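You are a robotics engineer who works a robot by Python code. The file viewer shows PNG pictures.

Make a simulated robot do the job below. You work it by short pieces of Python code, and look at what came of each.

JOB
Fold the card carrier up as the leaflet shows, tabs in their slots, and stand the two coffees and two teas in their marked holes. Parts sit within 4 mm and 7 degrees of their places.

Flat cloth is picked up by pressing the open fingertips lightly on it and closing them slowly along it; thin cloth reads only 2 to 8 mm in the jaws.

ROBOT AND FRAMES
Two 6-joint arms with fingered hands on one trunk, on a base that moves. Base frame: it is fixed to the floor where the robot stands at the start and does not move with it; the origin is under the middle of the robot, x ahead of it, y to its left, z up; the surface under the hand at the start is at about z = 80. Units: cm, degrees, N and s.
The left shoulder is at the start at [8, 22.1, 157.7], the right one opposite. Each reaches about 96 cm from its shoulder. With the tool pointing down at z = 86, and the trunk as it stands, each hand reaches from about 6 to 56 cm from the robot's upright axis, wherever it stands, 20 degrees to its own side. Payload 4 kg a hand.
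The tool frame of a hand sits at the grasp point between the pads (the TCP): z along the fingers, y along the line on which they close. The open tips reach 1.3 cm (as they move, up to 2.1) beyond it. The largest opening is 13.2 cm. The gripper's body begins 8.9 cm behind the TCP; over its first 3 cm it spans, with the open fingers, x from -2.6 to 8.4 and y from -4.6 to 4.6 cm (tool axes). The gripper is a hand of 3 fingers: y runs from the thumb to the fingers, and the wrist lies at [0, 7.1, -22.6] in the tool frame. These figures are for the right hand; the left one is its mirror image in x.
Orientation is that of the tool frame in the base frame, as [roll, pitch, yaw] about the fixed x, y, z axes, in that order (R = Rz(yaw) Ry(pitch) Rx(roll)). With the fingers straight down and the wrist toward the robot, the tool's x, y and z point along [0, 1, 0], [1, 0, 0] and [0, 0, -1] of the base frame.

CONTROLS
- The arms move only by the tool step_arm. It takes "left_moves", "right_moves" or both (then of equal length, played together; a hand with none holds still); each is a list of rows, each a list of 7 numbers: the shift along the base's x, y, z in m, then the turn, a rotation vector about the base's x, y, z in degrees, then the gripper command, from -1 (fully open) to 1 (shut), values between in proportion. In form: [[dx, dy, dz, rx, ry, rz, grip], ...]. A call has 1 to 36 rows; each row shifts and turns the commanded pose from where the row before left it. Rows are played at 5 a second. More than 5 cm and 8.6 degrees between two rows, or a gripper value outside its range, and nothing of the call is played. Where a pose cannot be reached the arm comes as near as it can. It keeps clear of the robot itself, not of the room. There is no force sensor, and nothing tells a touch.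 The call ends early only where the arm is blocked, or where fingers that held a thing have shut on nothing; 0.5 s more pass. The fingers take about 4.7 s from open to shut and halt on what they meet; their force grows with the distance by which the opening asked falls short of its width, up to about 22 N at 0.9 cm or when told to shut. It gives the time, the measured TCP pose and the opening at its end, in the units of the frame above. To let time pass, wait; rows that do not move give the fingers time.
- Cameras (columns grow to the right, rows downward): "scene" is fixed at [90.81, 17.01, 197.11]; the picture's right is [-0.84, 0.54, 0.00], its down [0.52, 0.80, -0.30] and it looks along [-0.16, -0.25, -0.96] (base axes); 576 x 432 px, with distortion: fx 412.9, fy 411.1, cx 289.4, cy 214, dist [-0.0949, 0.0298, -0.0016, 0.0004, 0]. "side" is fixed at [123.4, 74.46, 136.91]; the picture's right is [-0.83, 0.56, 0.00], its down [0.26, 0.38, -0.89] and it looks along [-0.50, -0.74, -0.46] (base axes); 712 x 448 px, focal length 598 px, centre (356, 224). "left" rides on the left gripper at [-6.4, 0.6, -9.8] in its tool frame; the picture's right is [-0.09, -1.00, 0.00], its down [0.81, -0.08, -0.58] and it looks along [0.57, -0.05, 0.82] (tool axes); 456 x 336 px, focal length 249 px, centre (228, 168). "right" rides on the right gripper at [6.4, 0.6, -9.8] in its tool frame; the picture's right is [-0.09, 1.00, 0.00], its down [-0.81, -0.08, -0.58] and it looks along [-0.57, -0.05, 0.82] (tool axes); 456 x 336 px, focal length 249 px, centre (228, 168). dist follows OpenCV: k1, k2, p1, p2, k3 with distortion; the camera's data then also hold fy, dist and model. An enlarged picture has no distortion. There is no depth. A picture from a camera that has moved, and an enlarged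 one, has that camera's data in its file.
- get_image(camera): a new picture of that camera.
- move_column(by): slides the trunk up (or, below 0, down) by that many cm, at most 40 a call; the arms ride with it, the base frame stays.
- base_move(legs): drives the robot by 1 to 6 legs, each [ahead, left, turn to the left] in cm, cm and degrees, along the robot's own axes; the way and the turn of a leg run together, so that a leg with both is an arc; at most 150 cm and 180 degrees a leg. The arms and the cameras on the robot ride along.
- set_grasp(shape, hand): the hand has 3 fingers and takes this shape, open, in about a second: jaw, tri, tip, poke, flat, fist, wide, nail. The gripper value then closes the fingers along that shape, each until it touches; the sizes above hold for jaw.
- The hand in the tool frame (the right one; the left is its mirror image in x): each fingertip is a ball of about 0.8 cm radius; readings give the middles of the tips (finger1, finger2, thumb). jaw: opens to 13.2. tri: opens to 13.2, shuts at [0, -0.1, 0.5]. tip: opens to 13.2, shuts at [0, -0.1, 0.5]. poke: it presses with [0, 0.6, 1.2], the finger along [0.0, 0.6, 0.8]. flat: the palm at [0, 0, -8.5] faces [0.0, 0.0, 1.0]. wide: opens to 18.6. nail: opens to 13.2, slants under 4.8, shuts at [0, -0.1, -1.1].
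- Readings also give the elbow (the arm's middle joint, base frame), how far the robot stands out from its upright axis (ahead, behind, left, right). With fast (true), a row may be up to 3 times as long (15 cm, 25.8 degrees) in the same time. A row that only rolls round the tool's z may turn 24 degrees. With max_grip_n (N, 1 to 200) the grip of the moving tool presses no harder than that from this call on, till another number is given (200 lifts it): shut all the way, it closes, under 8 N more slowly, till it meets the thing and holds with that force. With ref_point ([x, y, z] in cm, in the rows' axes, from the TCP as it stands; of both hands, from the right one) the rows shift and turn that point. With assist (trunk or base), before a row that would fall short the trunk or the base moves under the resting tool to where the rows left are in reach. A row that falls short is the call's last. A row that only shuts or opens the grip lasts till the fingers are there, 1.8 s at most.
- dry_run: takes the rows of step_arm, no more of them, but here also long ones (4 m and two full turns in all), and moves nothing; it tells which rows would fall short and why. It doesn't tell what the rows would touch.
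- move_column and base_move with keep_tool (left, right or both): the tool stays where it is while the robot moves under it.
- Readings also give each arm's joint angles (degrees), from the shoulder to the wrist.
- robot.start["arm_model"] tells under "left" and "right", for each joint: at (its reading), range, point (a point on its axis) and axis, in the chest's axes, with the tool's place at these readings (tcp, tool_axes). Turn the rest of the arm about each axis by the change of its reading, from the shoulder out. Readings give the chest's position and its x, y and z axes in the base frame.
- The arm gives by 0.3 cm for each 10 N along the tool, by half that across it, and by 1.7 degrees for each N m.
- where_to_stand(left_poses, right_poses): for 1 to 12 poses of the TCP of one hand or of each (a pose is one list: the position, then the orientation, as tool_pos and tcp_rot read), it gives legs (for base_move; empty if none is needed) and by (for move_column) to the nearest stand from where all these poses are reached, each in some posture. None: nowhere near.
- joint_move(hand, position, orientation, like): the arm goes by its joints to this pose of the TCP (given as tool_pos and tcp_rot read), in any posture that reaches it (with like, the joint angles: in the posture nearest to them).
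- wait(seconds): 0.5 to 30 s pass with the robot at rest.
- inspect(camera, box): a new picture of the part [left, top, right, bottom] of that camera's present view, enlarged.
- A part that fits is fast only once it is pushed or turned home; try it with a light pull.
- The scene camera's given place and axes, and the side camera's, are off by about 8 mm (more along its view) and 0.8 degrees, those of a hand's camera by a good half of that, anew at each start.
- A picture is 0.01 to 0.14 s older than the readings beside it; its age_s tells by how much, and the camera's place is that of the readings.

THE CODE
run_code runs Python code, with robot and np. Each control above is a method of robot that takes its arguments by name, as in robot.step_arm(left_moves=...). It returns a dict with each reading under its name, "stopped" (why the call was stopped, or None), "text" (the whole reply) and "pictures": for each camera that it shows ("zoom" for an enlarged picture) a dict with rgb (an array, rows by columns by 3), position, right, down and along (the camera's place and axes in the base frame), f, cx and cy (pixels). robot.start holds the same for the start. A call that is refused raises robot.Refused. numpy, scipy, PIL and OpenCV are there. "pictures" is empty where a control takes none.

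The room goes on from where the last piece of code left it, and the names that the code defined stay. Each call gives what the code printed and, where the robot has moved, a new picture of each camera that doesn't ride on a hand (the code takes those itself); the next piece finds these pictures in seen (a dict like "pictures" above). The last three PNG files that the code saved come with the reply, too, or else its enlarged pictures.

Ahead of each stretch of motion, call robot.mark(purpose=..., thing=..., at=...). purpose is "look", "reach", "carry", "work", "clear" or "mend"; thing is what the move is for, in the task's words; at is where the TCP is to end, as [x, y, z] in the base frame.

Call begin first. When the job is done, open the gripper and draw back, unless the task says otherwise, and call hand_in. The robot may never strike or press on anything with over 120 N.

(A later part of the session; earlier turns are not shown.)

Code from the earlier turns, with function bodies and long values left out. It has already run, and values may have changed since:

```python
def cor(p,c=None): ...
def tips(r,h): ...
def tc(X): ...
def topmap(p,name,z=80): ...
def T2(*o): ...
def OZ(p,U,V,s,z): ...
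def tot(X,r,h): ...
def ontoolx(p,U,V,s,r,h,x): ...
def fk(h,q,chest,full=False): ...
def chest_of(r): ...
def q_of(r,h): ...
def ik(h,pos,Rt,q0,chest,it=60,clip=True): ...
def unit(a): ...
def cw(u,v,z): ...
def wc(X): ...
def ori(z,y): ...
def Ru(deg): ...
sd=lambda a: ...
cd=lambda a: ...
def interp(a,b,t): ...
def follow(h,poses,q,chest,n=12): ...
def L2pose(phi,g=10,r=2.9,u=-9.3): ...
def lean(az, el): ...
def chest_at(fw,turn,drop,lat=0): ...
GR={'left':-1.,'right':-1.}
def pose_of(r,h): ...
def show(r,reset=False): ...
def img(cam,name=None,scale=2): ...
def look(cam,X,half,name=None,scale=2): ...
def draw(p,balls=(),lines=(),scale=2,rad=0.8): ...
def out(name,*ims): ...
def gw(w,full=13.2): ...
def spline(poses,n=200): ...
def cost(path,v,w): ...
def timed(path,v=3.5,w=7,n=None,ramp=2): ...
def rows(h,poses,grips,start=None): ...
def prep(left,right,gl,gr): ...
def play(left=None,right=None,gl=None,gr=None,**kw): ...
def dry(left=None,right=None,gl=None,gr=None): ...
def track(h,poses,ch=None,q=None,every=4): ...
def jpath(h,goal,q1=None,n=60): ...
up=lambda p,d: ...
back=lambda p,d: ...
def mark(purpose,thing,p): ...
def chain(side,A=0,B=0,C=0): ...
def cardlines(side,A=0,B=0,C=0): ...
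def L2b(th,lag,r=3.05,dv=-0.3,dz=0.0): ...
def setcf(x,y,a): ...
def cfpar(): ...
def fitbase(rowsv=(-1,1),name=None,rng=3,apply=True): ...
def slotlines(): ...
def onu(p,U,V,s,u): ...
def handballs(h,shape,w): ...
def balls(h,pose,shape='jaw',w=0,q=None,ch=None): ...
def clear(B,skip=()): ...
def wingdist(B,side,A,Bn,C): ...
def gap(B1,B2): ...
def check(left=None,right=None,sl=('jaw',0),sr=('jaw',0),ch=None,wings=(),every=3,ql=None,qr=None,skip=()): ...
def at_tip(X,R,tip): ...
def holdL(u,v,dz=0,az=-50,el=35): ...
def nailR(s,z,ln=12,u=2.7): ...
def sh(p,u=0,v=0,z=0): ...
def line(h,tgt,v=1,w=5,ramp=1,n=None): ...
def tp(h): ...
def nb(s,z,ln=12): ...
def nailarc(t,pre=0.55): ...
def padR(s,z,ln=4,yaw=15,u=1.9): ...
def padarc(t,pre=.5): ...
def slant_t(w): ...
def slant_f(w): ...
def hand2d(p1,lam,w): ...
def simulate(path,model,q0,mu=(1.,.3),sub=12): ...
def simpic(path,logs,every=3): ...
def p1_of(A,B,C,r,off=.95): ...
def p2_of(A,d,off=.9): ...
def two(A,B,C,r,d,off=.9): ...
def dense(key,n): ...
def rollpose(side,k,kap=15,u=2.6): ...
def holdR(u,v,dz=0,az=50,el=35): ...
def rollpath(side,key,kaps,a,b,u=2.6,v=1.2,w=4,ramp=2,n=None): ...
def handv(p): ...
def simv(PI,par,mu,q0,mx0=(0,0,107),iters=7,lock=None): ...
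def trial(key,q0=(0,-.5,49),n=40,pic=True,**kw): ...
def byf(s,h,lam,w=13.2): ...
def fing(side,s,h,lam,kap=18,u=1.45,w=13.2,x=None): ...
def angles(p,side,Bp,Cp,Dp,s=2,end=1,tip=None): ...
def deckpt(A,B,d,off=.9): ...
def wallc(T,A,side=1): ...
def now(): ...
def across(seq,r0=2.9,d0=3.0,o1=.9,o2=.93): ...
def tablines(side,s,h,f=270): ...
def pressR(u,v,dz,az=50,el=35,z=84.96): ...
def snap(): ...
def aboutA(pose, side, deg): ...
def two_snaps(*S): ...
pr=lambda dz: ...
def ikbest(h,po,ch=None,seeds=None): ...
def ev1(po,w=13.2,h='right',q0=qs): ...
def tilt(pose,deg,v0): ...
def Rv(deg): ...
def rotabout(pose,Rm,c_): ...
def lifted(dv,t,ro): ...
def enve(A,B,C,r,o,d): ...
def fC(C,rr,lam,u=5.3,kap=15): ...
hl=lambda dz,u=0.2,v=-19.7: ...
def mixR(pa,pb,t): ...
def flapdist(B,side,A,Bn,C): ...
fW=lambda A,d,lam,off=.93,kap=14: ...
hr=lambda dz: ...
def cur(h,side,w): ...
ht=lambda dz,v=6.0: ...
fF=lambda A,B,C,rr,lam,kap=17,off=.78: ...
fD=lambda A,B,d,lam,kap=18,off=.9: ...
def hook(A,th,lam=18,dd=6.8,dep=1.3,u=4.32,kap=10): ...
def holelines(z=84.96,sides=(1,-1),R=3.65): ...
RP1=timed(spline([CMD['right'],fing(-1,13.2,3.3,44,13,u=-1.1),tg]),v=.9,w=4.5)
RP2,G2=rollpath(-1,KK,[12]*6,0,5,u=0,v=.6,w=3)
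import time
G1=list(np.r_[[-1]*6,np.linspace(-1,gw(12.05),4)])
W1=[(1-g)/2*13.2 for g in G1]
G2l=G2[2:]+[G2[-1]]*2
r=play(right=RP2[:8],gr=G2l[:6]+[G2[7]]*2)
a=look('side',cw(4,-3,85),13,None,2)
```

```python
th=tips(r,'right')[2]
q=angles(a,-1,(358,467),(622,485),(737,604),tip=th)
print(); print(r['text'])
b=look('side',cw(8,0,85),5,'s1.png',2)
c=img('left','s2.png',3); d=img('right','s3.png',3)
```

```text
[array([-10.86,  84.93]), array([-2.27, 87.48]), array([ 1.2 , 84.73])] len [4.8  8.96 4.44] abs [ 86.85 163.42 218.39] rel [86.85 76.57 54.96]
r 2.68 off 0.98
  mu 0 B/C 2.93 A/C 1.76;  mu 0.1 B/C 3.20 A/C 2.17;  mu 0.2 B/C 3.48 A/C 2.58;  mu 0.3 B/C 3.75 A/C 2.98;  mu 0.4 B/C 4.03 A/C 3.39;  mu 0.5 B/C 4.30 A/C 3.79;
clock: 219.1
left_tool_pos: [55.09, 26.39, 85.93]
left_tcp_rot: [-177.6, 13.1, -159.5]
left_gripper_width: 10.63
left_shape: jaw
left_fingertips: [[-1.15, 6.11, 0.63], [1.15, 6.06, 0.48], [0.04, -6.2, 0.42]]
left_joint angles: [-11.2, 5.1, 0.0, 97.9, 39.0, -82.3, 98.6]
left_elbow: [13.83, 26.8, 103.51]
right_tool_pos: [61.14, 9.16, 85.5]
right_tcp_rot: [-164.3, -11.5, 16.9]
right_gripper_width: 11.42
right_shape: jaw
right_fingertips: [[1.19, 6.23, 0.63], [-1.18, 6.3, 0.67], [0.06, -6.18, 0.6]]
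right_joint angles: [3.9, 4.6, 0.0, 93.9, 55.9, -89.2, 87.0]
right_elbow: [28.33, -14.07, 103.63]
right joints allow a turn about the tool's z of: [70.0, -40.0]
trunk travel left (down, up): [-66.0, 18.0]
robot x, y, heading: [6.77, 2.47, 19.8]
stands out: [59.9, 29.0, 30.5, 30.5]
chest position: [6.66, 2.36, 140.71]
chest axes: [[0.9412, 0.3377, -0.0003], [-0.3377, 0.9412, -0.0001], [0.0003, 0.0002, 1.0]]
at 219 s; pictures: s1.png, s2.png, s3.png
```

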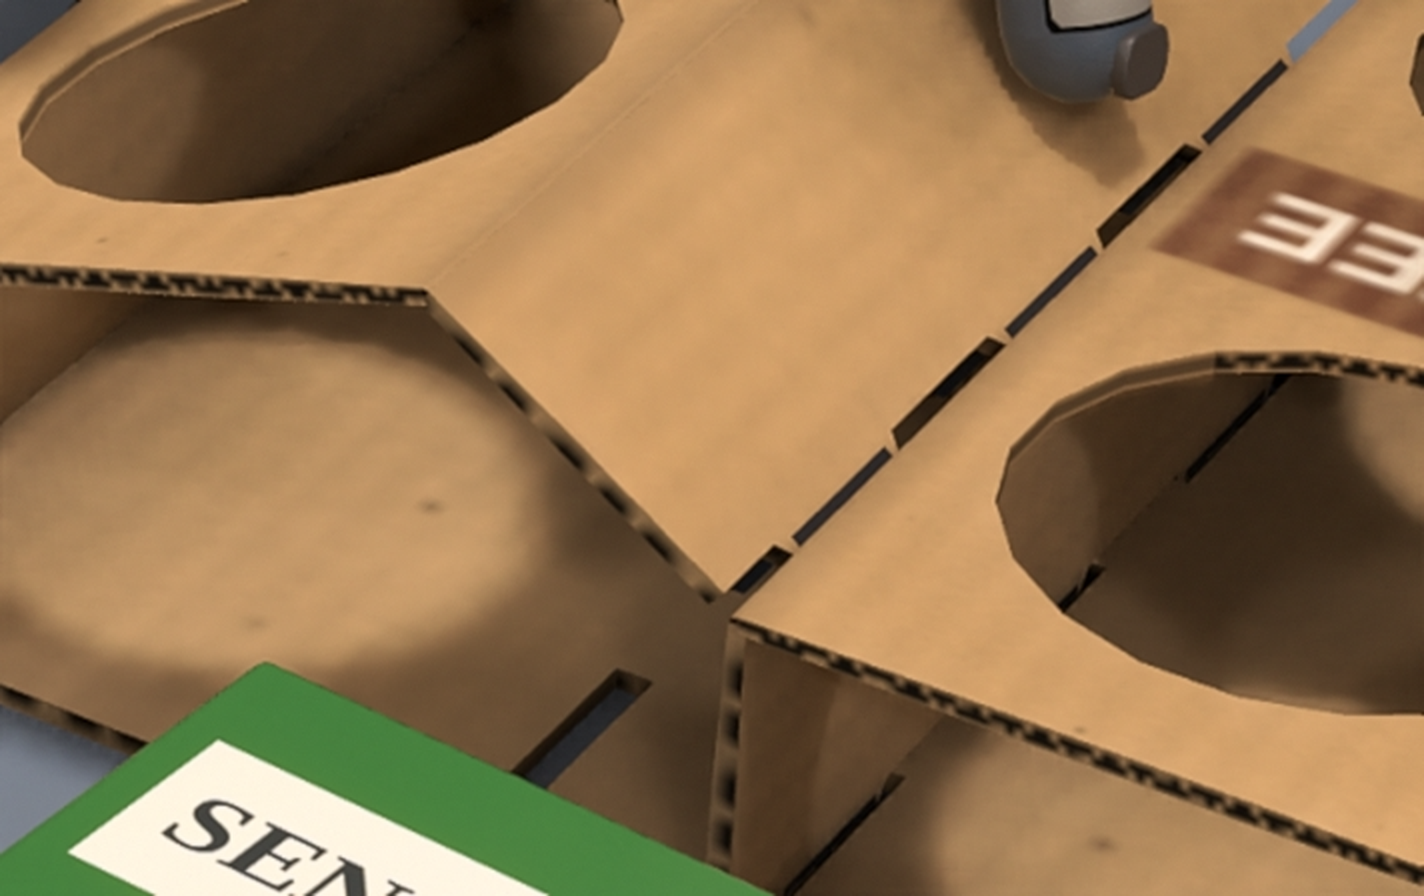

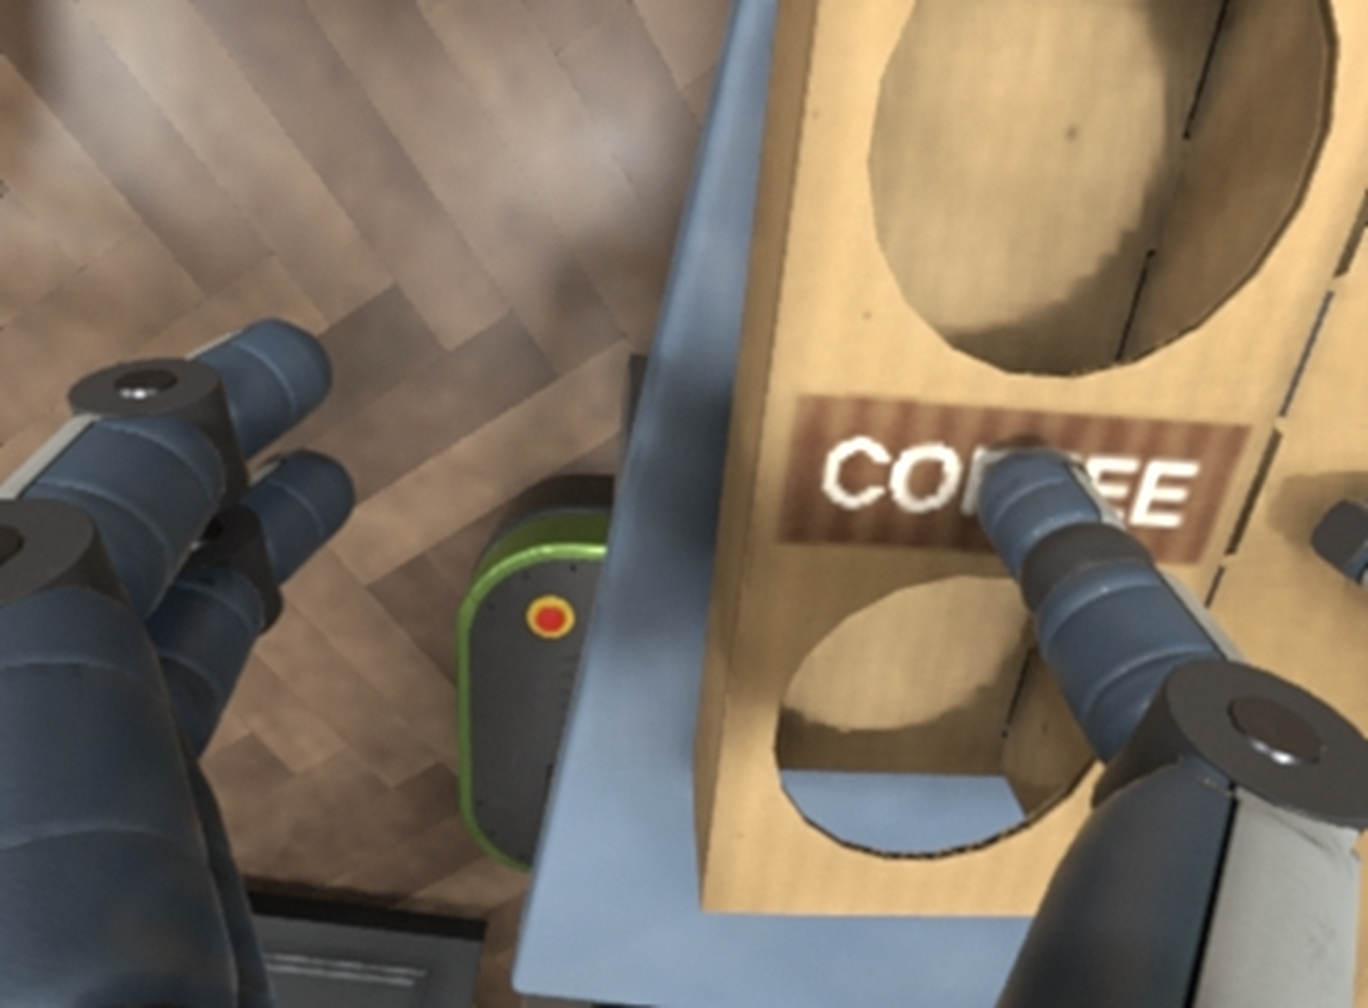

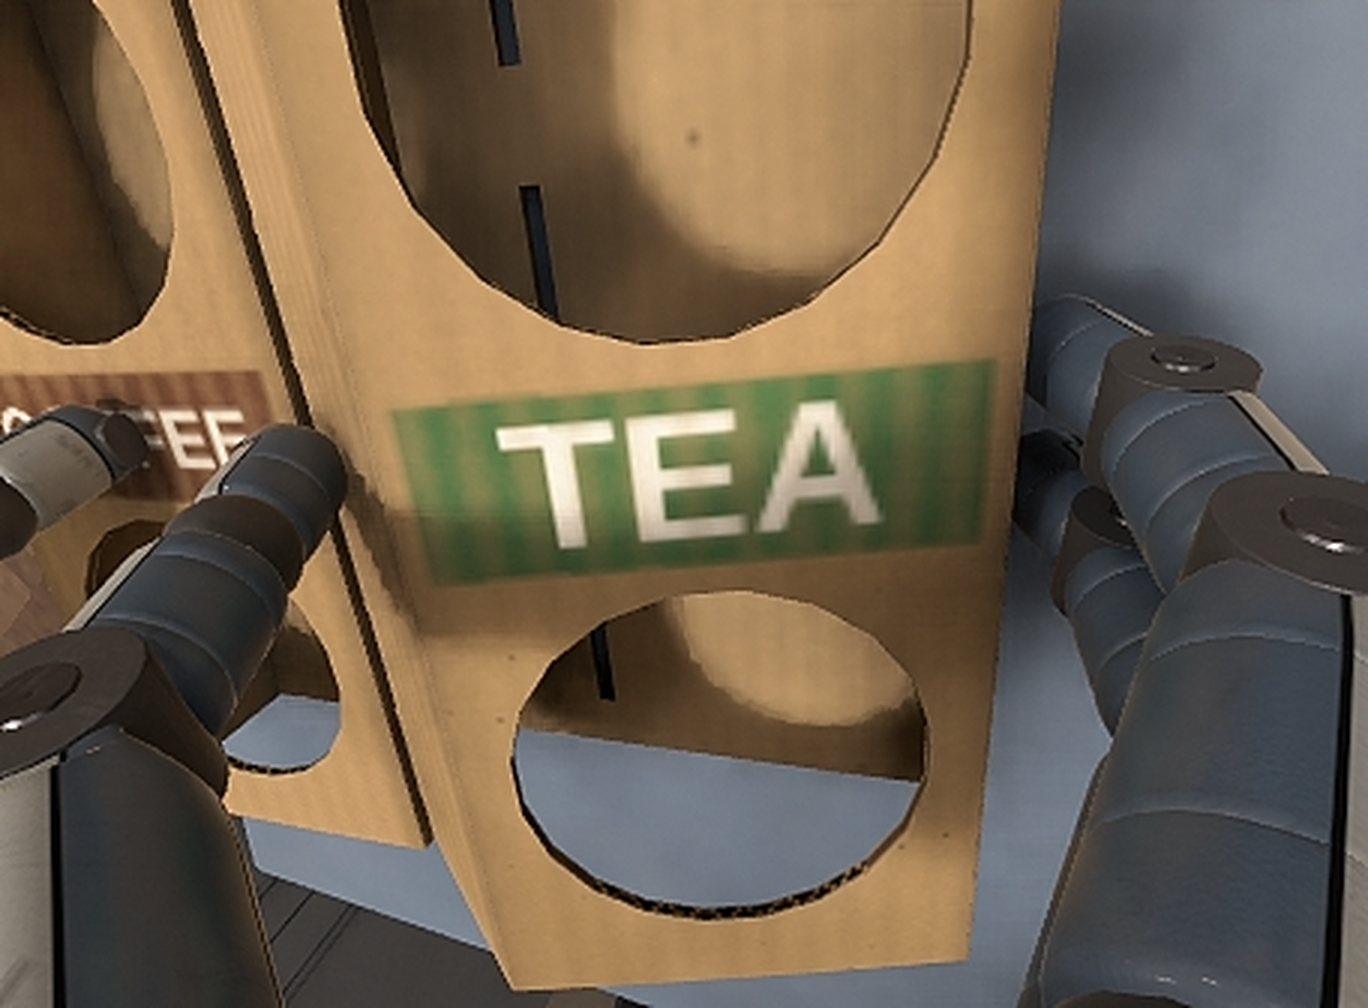

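```python
print(cur('right',-1,10.69))
seq5=[(87.3,75,57),(87.7,80.5,63),(88.3,83,72),(89,83.5,82),(89.5,83,91)]
K5,inf=across(seq5,2.68,3.25); print(K5.round(2),inf.round(2))
q=q_of(r,'right'); ch=chest_of(r)
for k,s_ in zip(K5,seq5):
    p=rollpose(-1,k,12,0); q,e=ik('right',*p,q,ch); B=balls('right',p,'jaw',k[3],q,ch)
    print(k.round(2),'left tube',wingdist(B,1,90,90,90).min().round(2),'tab',chain(1,*s_)[-1].round(2),q.round(0))
```

```text
[np.float64(-0.31791630831026957), np.float64(6.6828432022306), np.float64(15.40201263238583), 10.69]
[[-0.4   6.43 14.96 10.8 ]
 [-0.36  5.07  8.4  10.45]
 [-0.08  4.24  4.3  10.04]
 [ 0.26  3.83  2.26  9.64]
 [ 0.57  3.74  1.82  9.3 ]] [[2.68 3.25]
 [2.61 3.34]
 [2.49 3.38]
 [2.37 3.4 ]
 [2.25 3.4 ]]
[-0.4   6.43 14.96 10.8 ] left tube 1.13 tab [-1.47  4.39] [  4.   5.  93.  55. -89.  87.]
[-0.36  5.07  8.4  10.45] left tube 0.32 tab [-1.03  2.8 ] [  0.   5.  94.  48. -87.  89.]
[-0.08  4.24  4.3  10.04] left tube 0.54 tab [-0.31  1.77] [ -2.   5.  94.  44. -87.  90.]
[0.26 3.83 2.26 9.64] left tube 0.83 tab [0.48 1.25] [ -3.   5.  94.  42. -87.  91.]
[0.57 3.74 1.82 9.3 ] left tube 1.06 tab [1.17 1.11] [ -3.   5.  94.  41. -87.  91.]
at 219 s; pictures: none, as the robot has not moved
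```

```python
def kpath(K,n):
    K=np.array(K,float); d=np.r_[0,np.cumsum(np.hypot(np.diff(K[:,0])*2,np.diff(K[:,1])))]
    return np.array([[np.interp(x,d,K[:,j]) for j in range(4)] for x in np.linspace(0,d[-1],n+1)[1:]])
KK=kpath([cur('right',-1,10.69),[-.3,5.1,8.5,10.38],K5[2]],7)
RP=[rollpose(-1,k,12,0) for k in KK]
GG_=[gw(10.37)]*3+[gw(10.04)]*4
mark('work','right side of the card carrier',RP[-1])
r=play(right=RP,gr=GG_)
time.sleep(.6)
a=look('side',cw(4,-3,85),13,None,2)
out('s0.png',draw(a,[],cardlines(-1,*seq5[2]),2))
print([wc(t).round(2) for t in tips(r,'right')])
```

```text
t 222.0 stopped None chest [6.66, 2.36, 140.71] robot [6.77, 2.48, 19.8]
left uvz [ 0.03 12.43 85.98] err [ 0.13 -0.24  0.97] rot [-2.63 -0.21 -0.01] w 10.68 q [-11.1   5.   97.8  39.4 -82.2  98.5] tips [[-1.15, 6.11, 0.63], [1.15, 6.06, 0.48], [0.04, -6.2, 0.42]]
right uvz [-0.11 -5.84 84.09] err [-0.04  0.02 -0.2 ] rot [0.11 0.06 0.18] w 9.86 q [ -1.5   4.5  95.2  44.2 -87.   89.8] tips [[1.18, 5.82, 0.53], [-1.22, 5.88, 0.52], [-0.06, -5.65, 0.44]]
[array([  1.17, -11.61,  83.37]), array([ -1.18, -11.64,  82.88]), array([-0.1 , -0.17, 84.08])]
at 222 s; pictures: scene, side, s0.png
```

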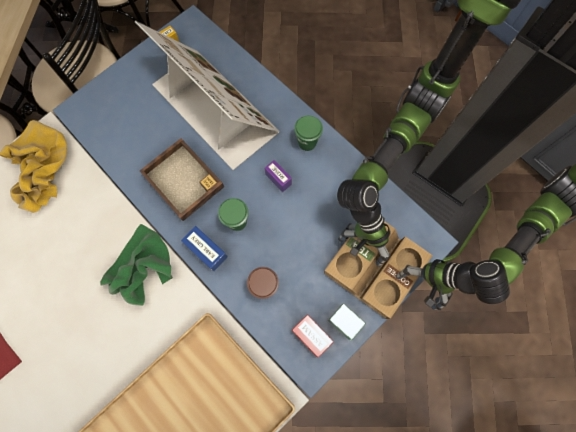

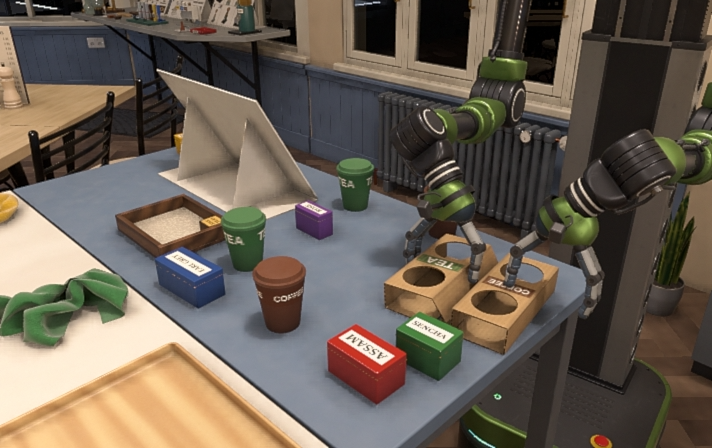

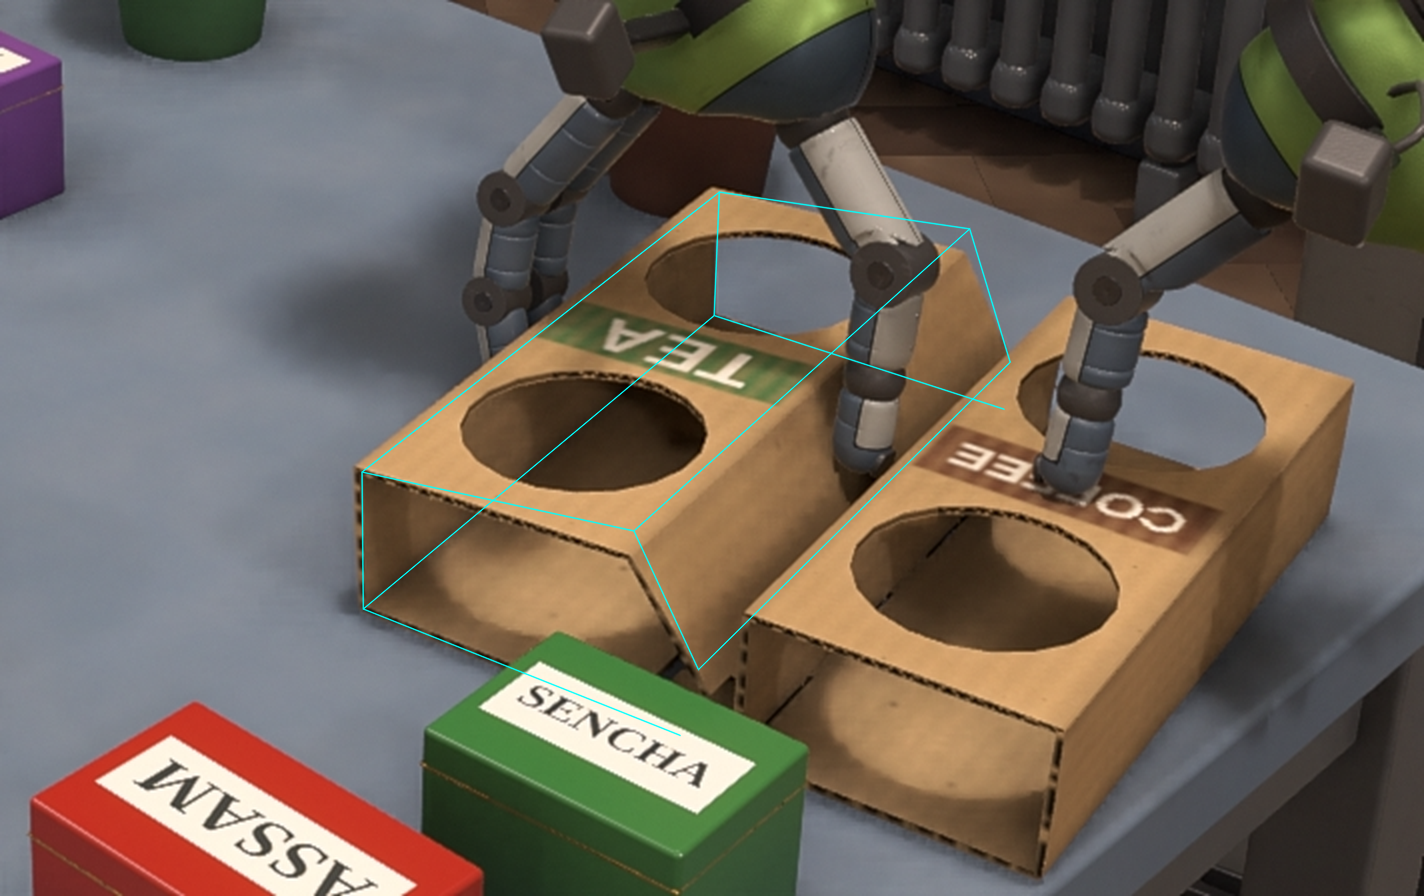

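```python
th=tips(r,'right')[2]
q=angles(a,-1,(357,467),(630,557),(705,692),tip=th)
b=look('side',cw(8,-1,83),5,'s1.png',2)
d=img('right','s3.png',3)
```

```text
[array([-10.9 ,  84.91]), array([-1.9 , 85.29]), array([ 0.45, 81.5 ])] len [4.79 9.01 4.46] abs [ 86.43 177.59 238.28] rel [86.43 91.16 60.69]
r 1.94 off 0.83
  mu 0 B/C 3.27 A/C 1.13;  mu 0.1 B/C 3.68 A/C 1.65;  mu 0.2 B/C 4.08 A/C 2.17;  mu 0.3 B/C 4.49 A/C 2.69;  mu 0.4 B/C 4.89 A/C 3.21;  mu 0.5 B/C 5.30 A/C 3.73;
at 222 s; pictures: s1.png, s3.png
```

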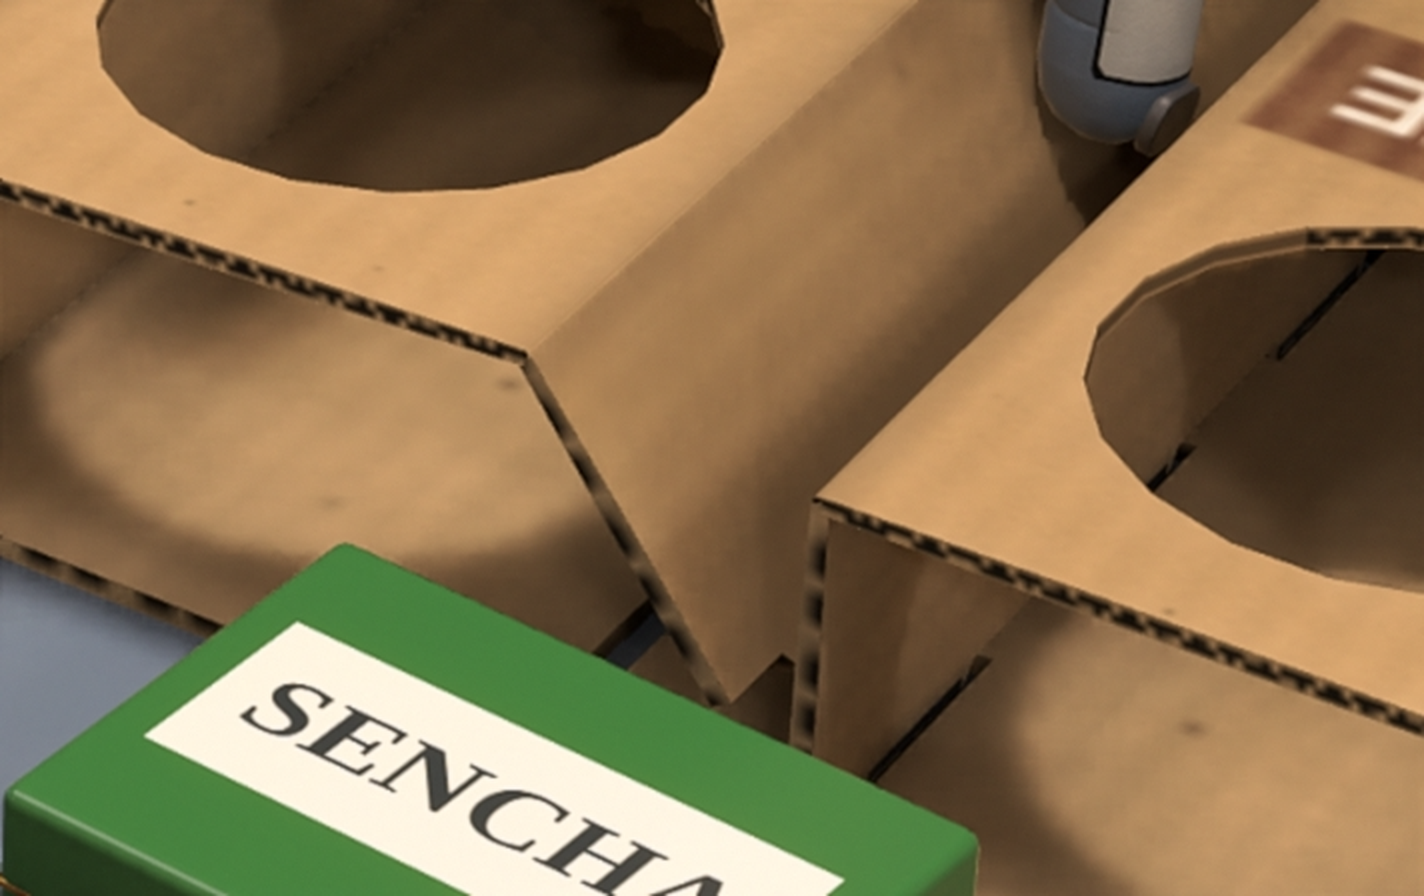

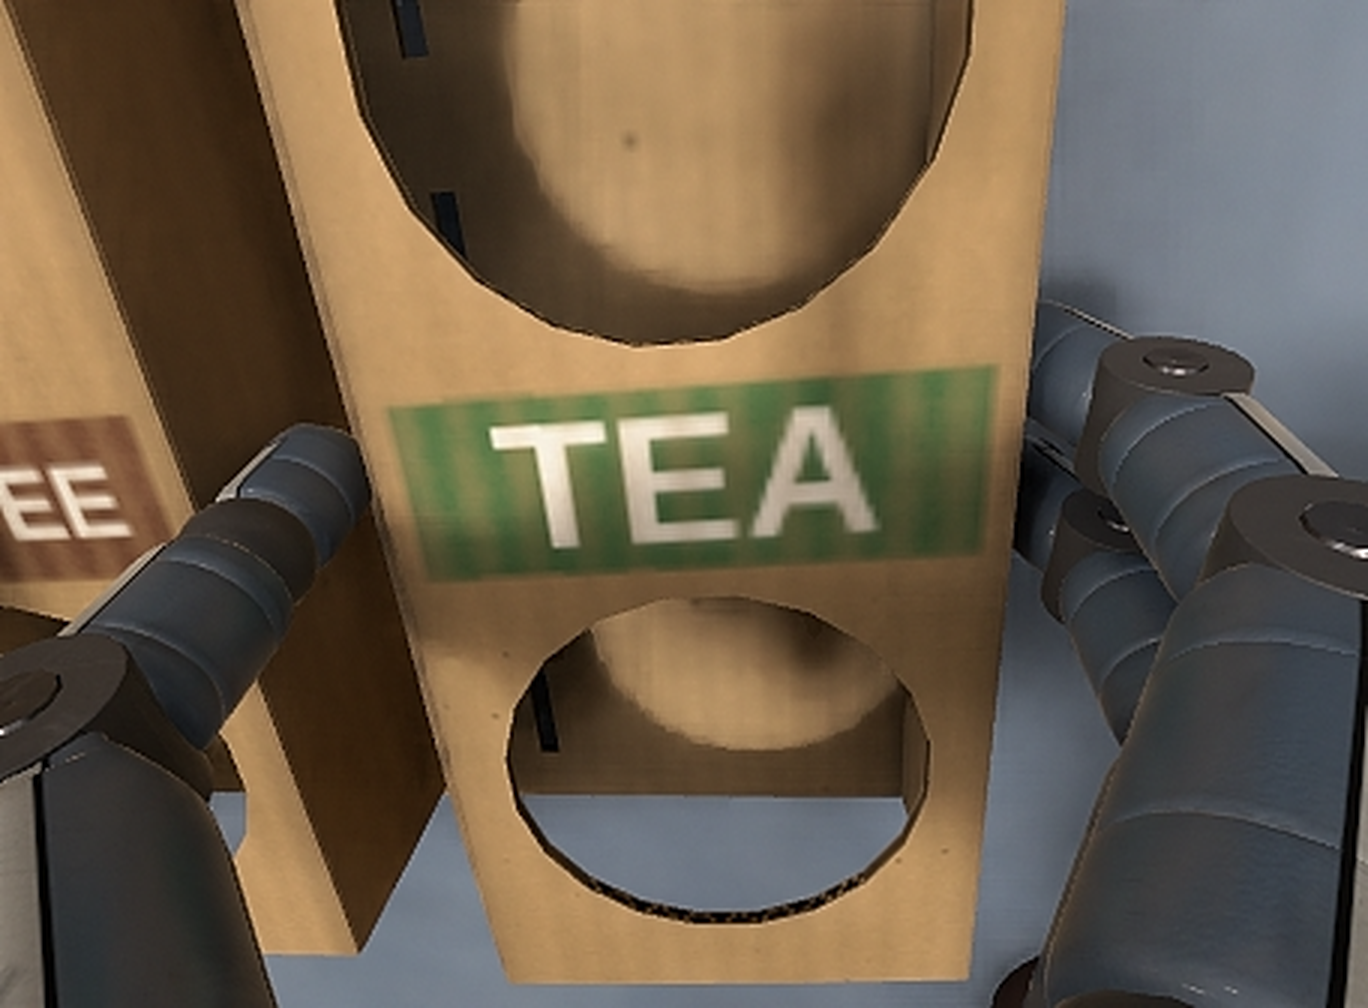

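```python
seq6=[(86.5,91,61),(87,90.5,70),(87.5,90,80),(88,89,88)]
K6,inf=across(seq6,1.8,3.3,.9,.88); print(K6.round(2),inf.round(2))
k0=cur('right',-1,9.8); print(np.round(k0,2))
KK=kpath([k0,K6[2]],4)
RP=[rollpose(-1,k,12,0) for k in KK]
print([wc(p[0]).round(2) for p in RP])
mark('work','right flap of the card carrier',RP[-1])
r=play(right=RP,gr=gw(9.4))
time.sleep(.6)
a=look('side',cw(4,-3,85),13,None,2)
out('s0.png',draw(a,[],cardlines(-1,*seq6[2]),2))
print([wc(t).round(2) for t in tips(r,'right')])
d=img('right','s3.png',3)
```

```text
[[0.19 4.02 3.88 9.82]
 [0.38 3.87 3.16 9.59]
 [0.6  3.77 2.62 9.34]
 [0.75 3.81 2.9  9.15]] [[1.8  3.3 ]
 [1.68 3.3 ]
 [1.55 3.3 ]
 [1.44 3.29]]
[0.04 4.23 4.3  9.8 ]
[array([-0.08, -5.93, 84.22]), array([-0.08, -6.02, 84.15]), array([-0.08, -6.1 , 84.08]), array([-0.08, -6.18, 84.01])]
t 223.6 stopped None chest [6.68, 2.39, 140.71] robot [6.77, 2.48, 19.9]
left uvz [ 0.03 12.45 85.98] err [ 0.13 -0.22  0.97] rot [-2.63 -0.21 -0.01] w 10.69 q [-11.1   5.   97.8  39.4 -82.2  98.5] tips [[-1.15, 6.11, 0.63], [1.15, 6.06, 0.48], [0.04, -6.2, 0.42]]
right uvz [-0.2  -6.18 84.11] err [-0.12 -0.    0.1 ] rot [0.31 0.18 0.07] w 9.28 q [ -1.8   4.5  95.3  42.5 -87.1  90.1] tips [[1.24, 5.47, 0.49], [-1.19, 5.51, 0.59], [-0.04, -5.57, 0.41]]
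[array([  1.12, -11.63,  83.6 ]), array([ -1.23, -11.64,  83.01]), array([-0.16, -0.59, 83.99])]
at 224 s; pictures: scene, side, s0.png, s3.png
```

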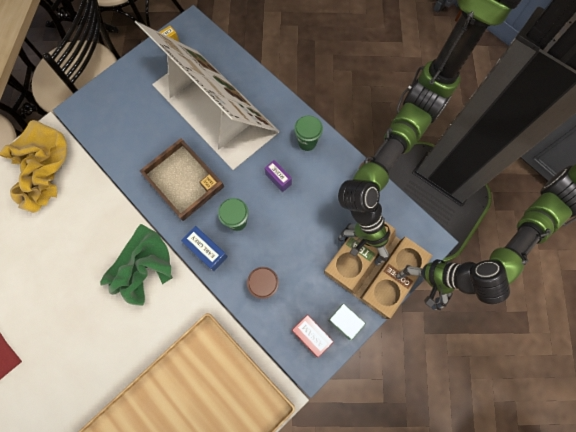

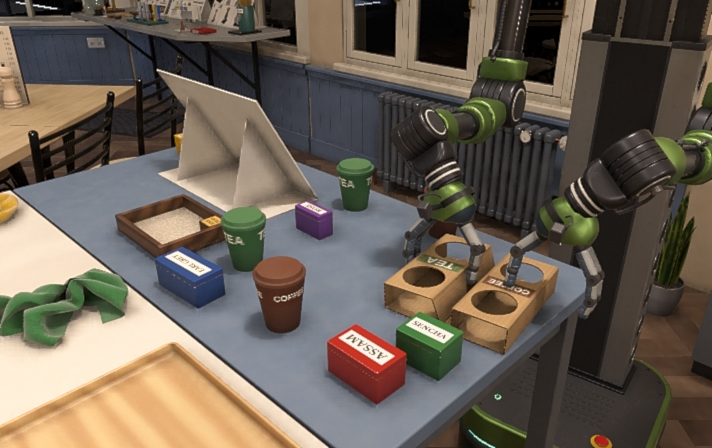

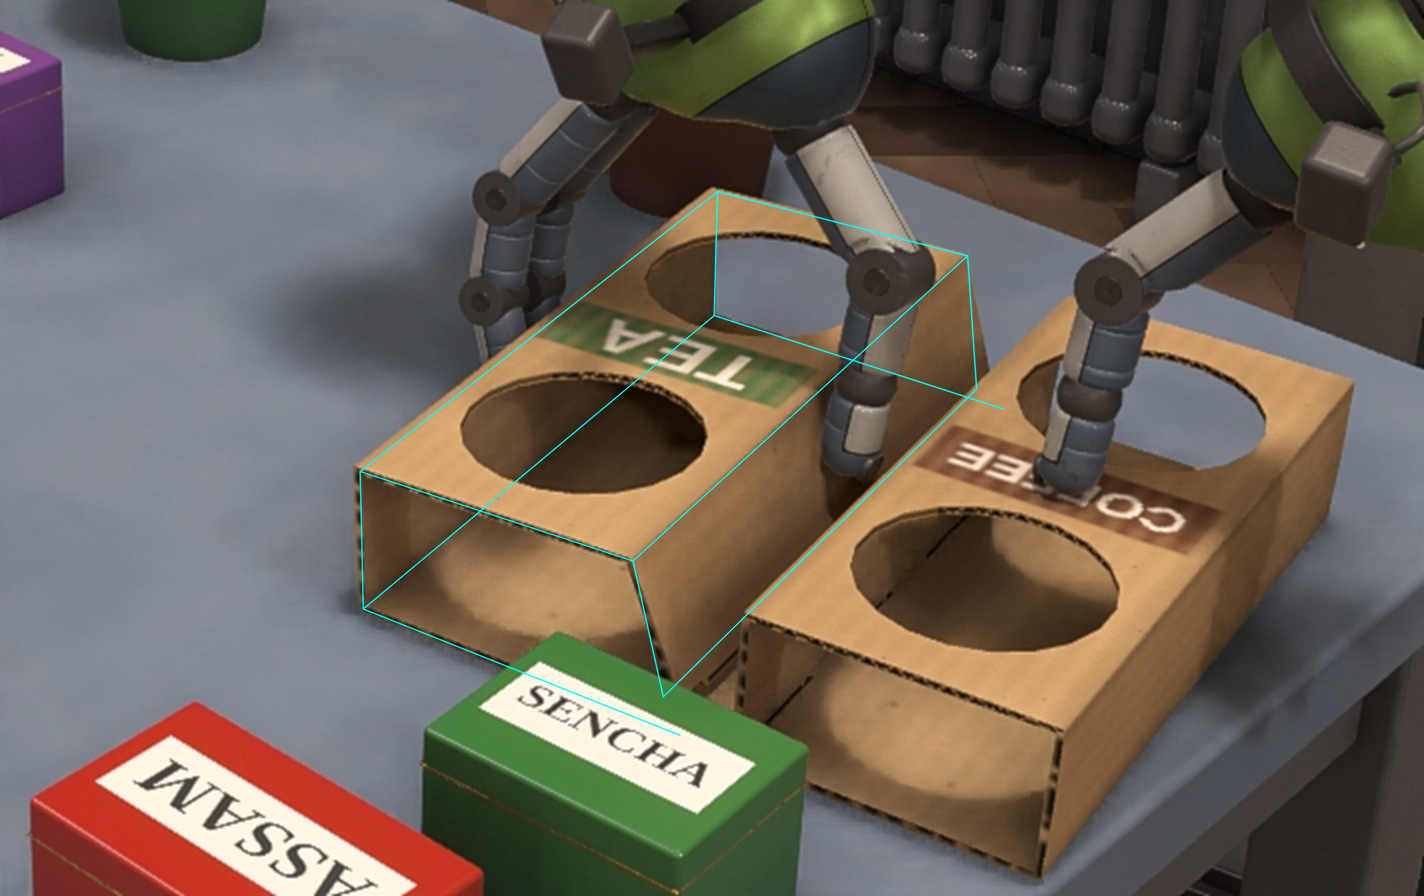

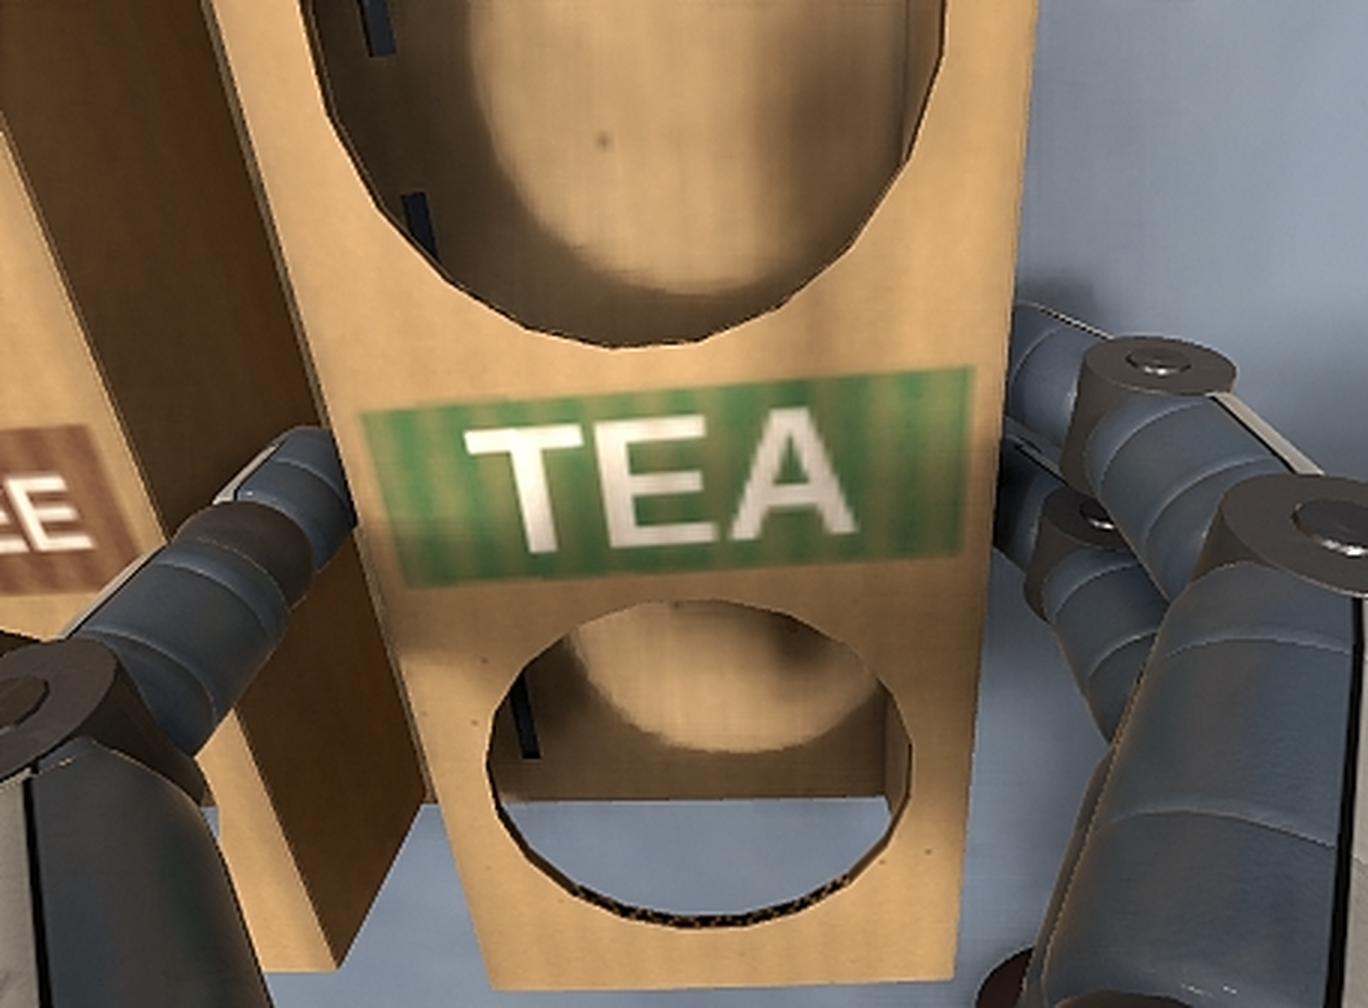

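```python
th=tips(r,'right')[2]
b=look('side',cw(8,-1,83),5,None,2)
out('s1.png',draw(b,[],[],2))
out('s2.png',draw(b,[],list(cardlines(-1,86.5,91.4,73))+list(slotlines()),2))
c=look('scene',cw(0,-1,82),14,'s3.png',2)
```

```text
at 224 s; pictures: s1.png, s2.png, s3.png
```

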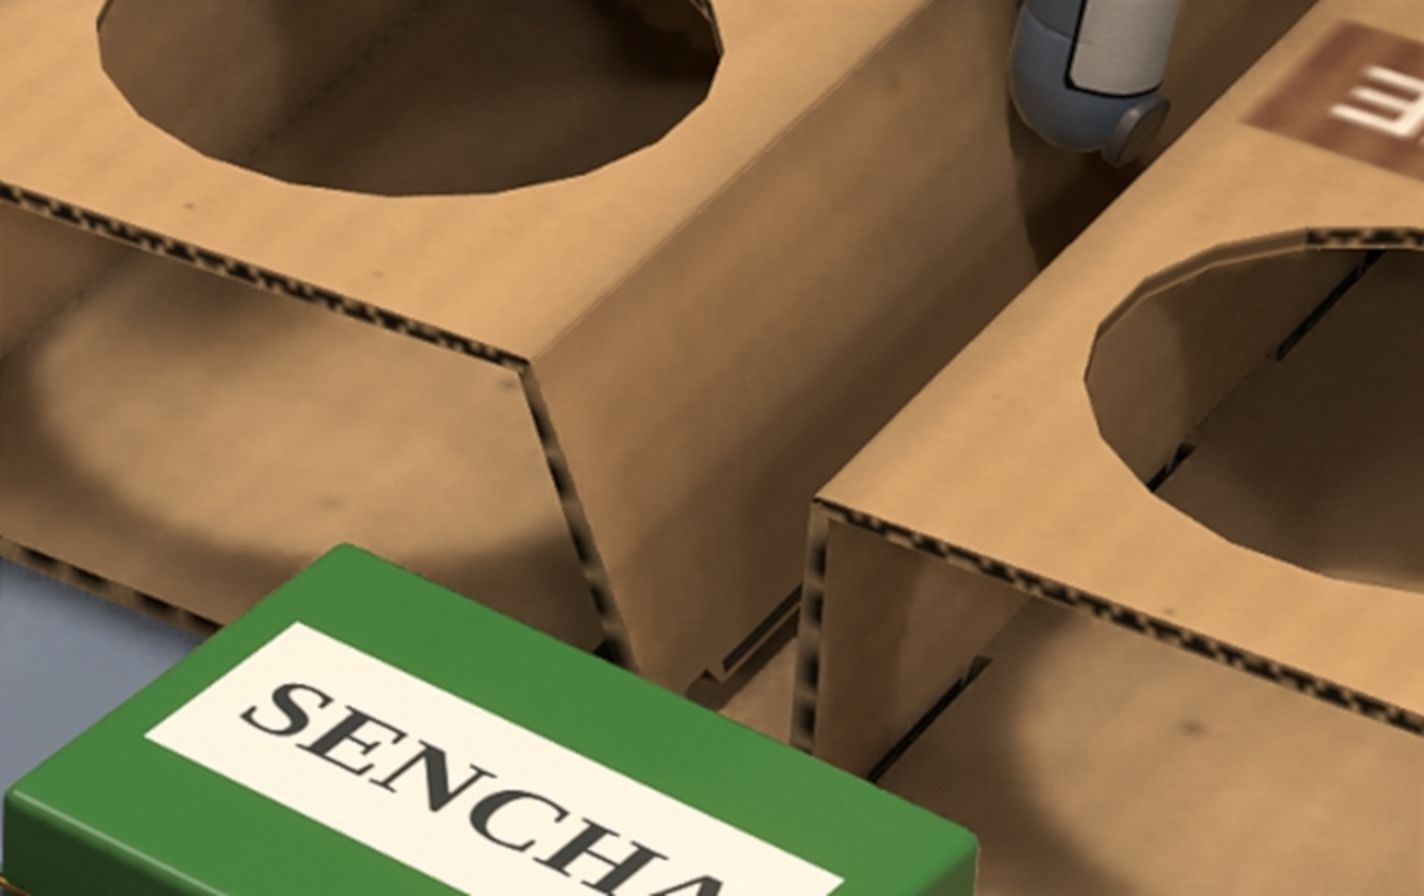

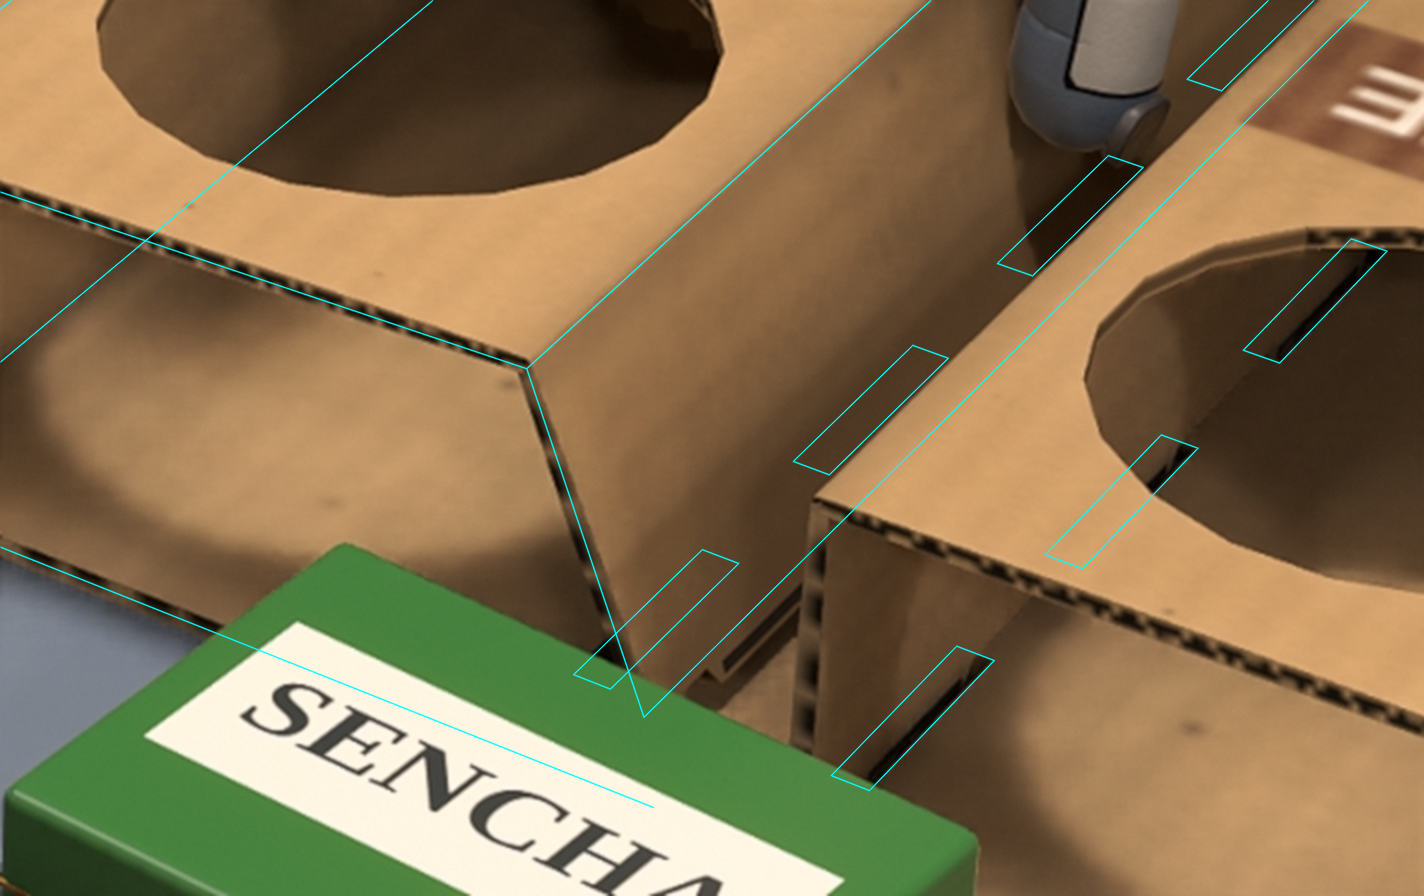

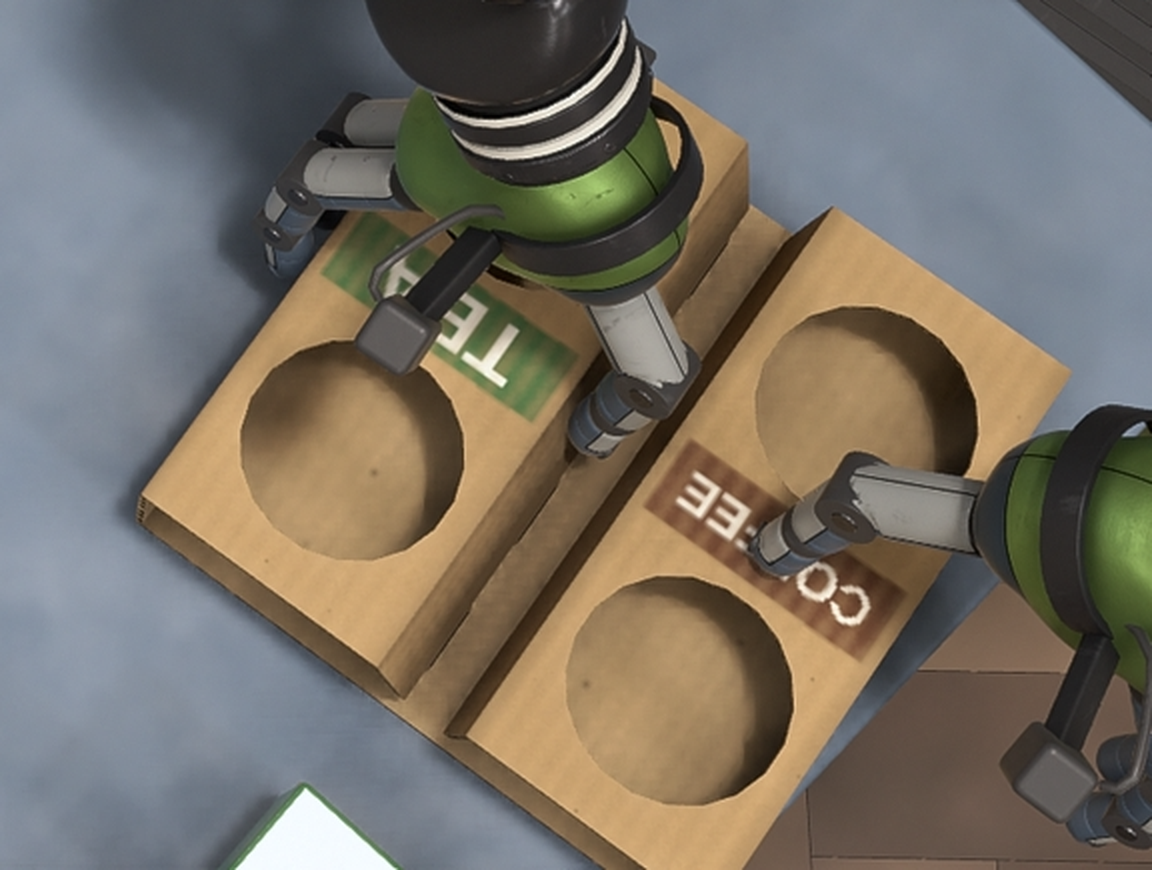

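```python
k0=cur('right',-1,9.36); print(np.round(k0,2))
KK=kpath([k0,[.88,3.45,1.0,9.06]],3)
RP=[rollpose(-1,k,12,0) for k in KK]
mark('work','right flap of the card carrier',RP[-1])
r=play(right=RP,gr=gw(9.08))
time.sleep(.6)
print([wc(t).round(2) for t in tips(r,'right')])
b=look('side',cw(8,-1,83),5,None,2)
out('s1.png',draw(b,[],[],2))
out('s2.png',draw(b,[],list(cardlines(-1,86.5,91.4,87))+list(slotlines()),2))
d=img('right','s3.png',3)
```

```text
[0.59 3.77 2.62 9.36]
t 225.2 stopped None chest [6.64, 2.37, 140.71] robot [6.77, 2.47, 19.8]
left uvz [ 0.03 12.42 85.96] err [ 0.13 -0.25  0.95] rot [-2.53 -0.21 -0.08] w 10.6 q [-11.1   5.1  97.8  39.3 -82.1  98.6] tips [[-1.15, 6.11, 0.63], [1.15, 6.06, 0.48], [0.04, -6.2, 0.42]]
right uvz [-0.17 -6.28 83.86] err [-0.09  0.03  0.  ] rot [0.37 0.1  0.04] w 9.09 q [ -2.5   4.6  95.2  41.  -86.9  90.4] tips [[1.2, 5.43, 0.57], [-1.08, 5.35, 0.49], [-0.03, -5.49, 0.44]]
[array([  1.12, -11.7 ,  83.42]), array([ -1.12, -11.62,  83.03]), array([-0.11, -0.78, 83.55])]
at 225 s; pictures: scene, side, s1.png, s2.png, s3.png
```

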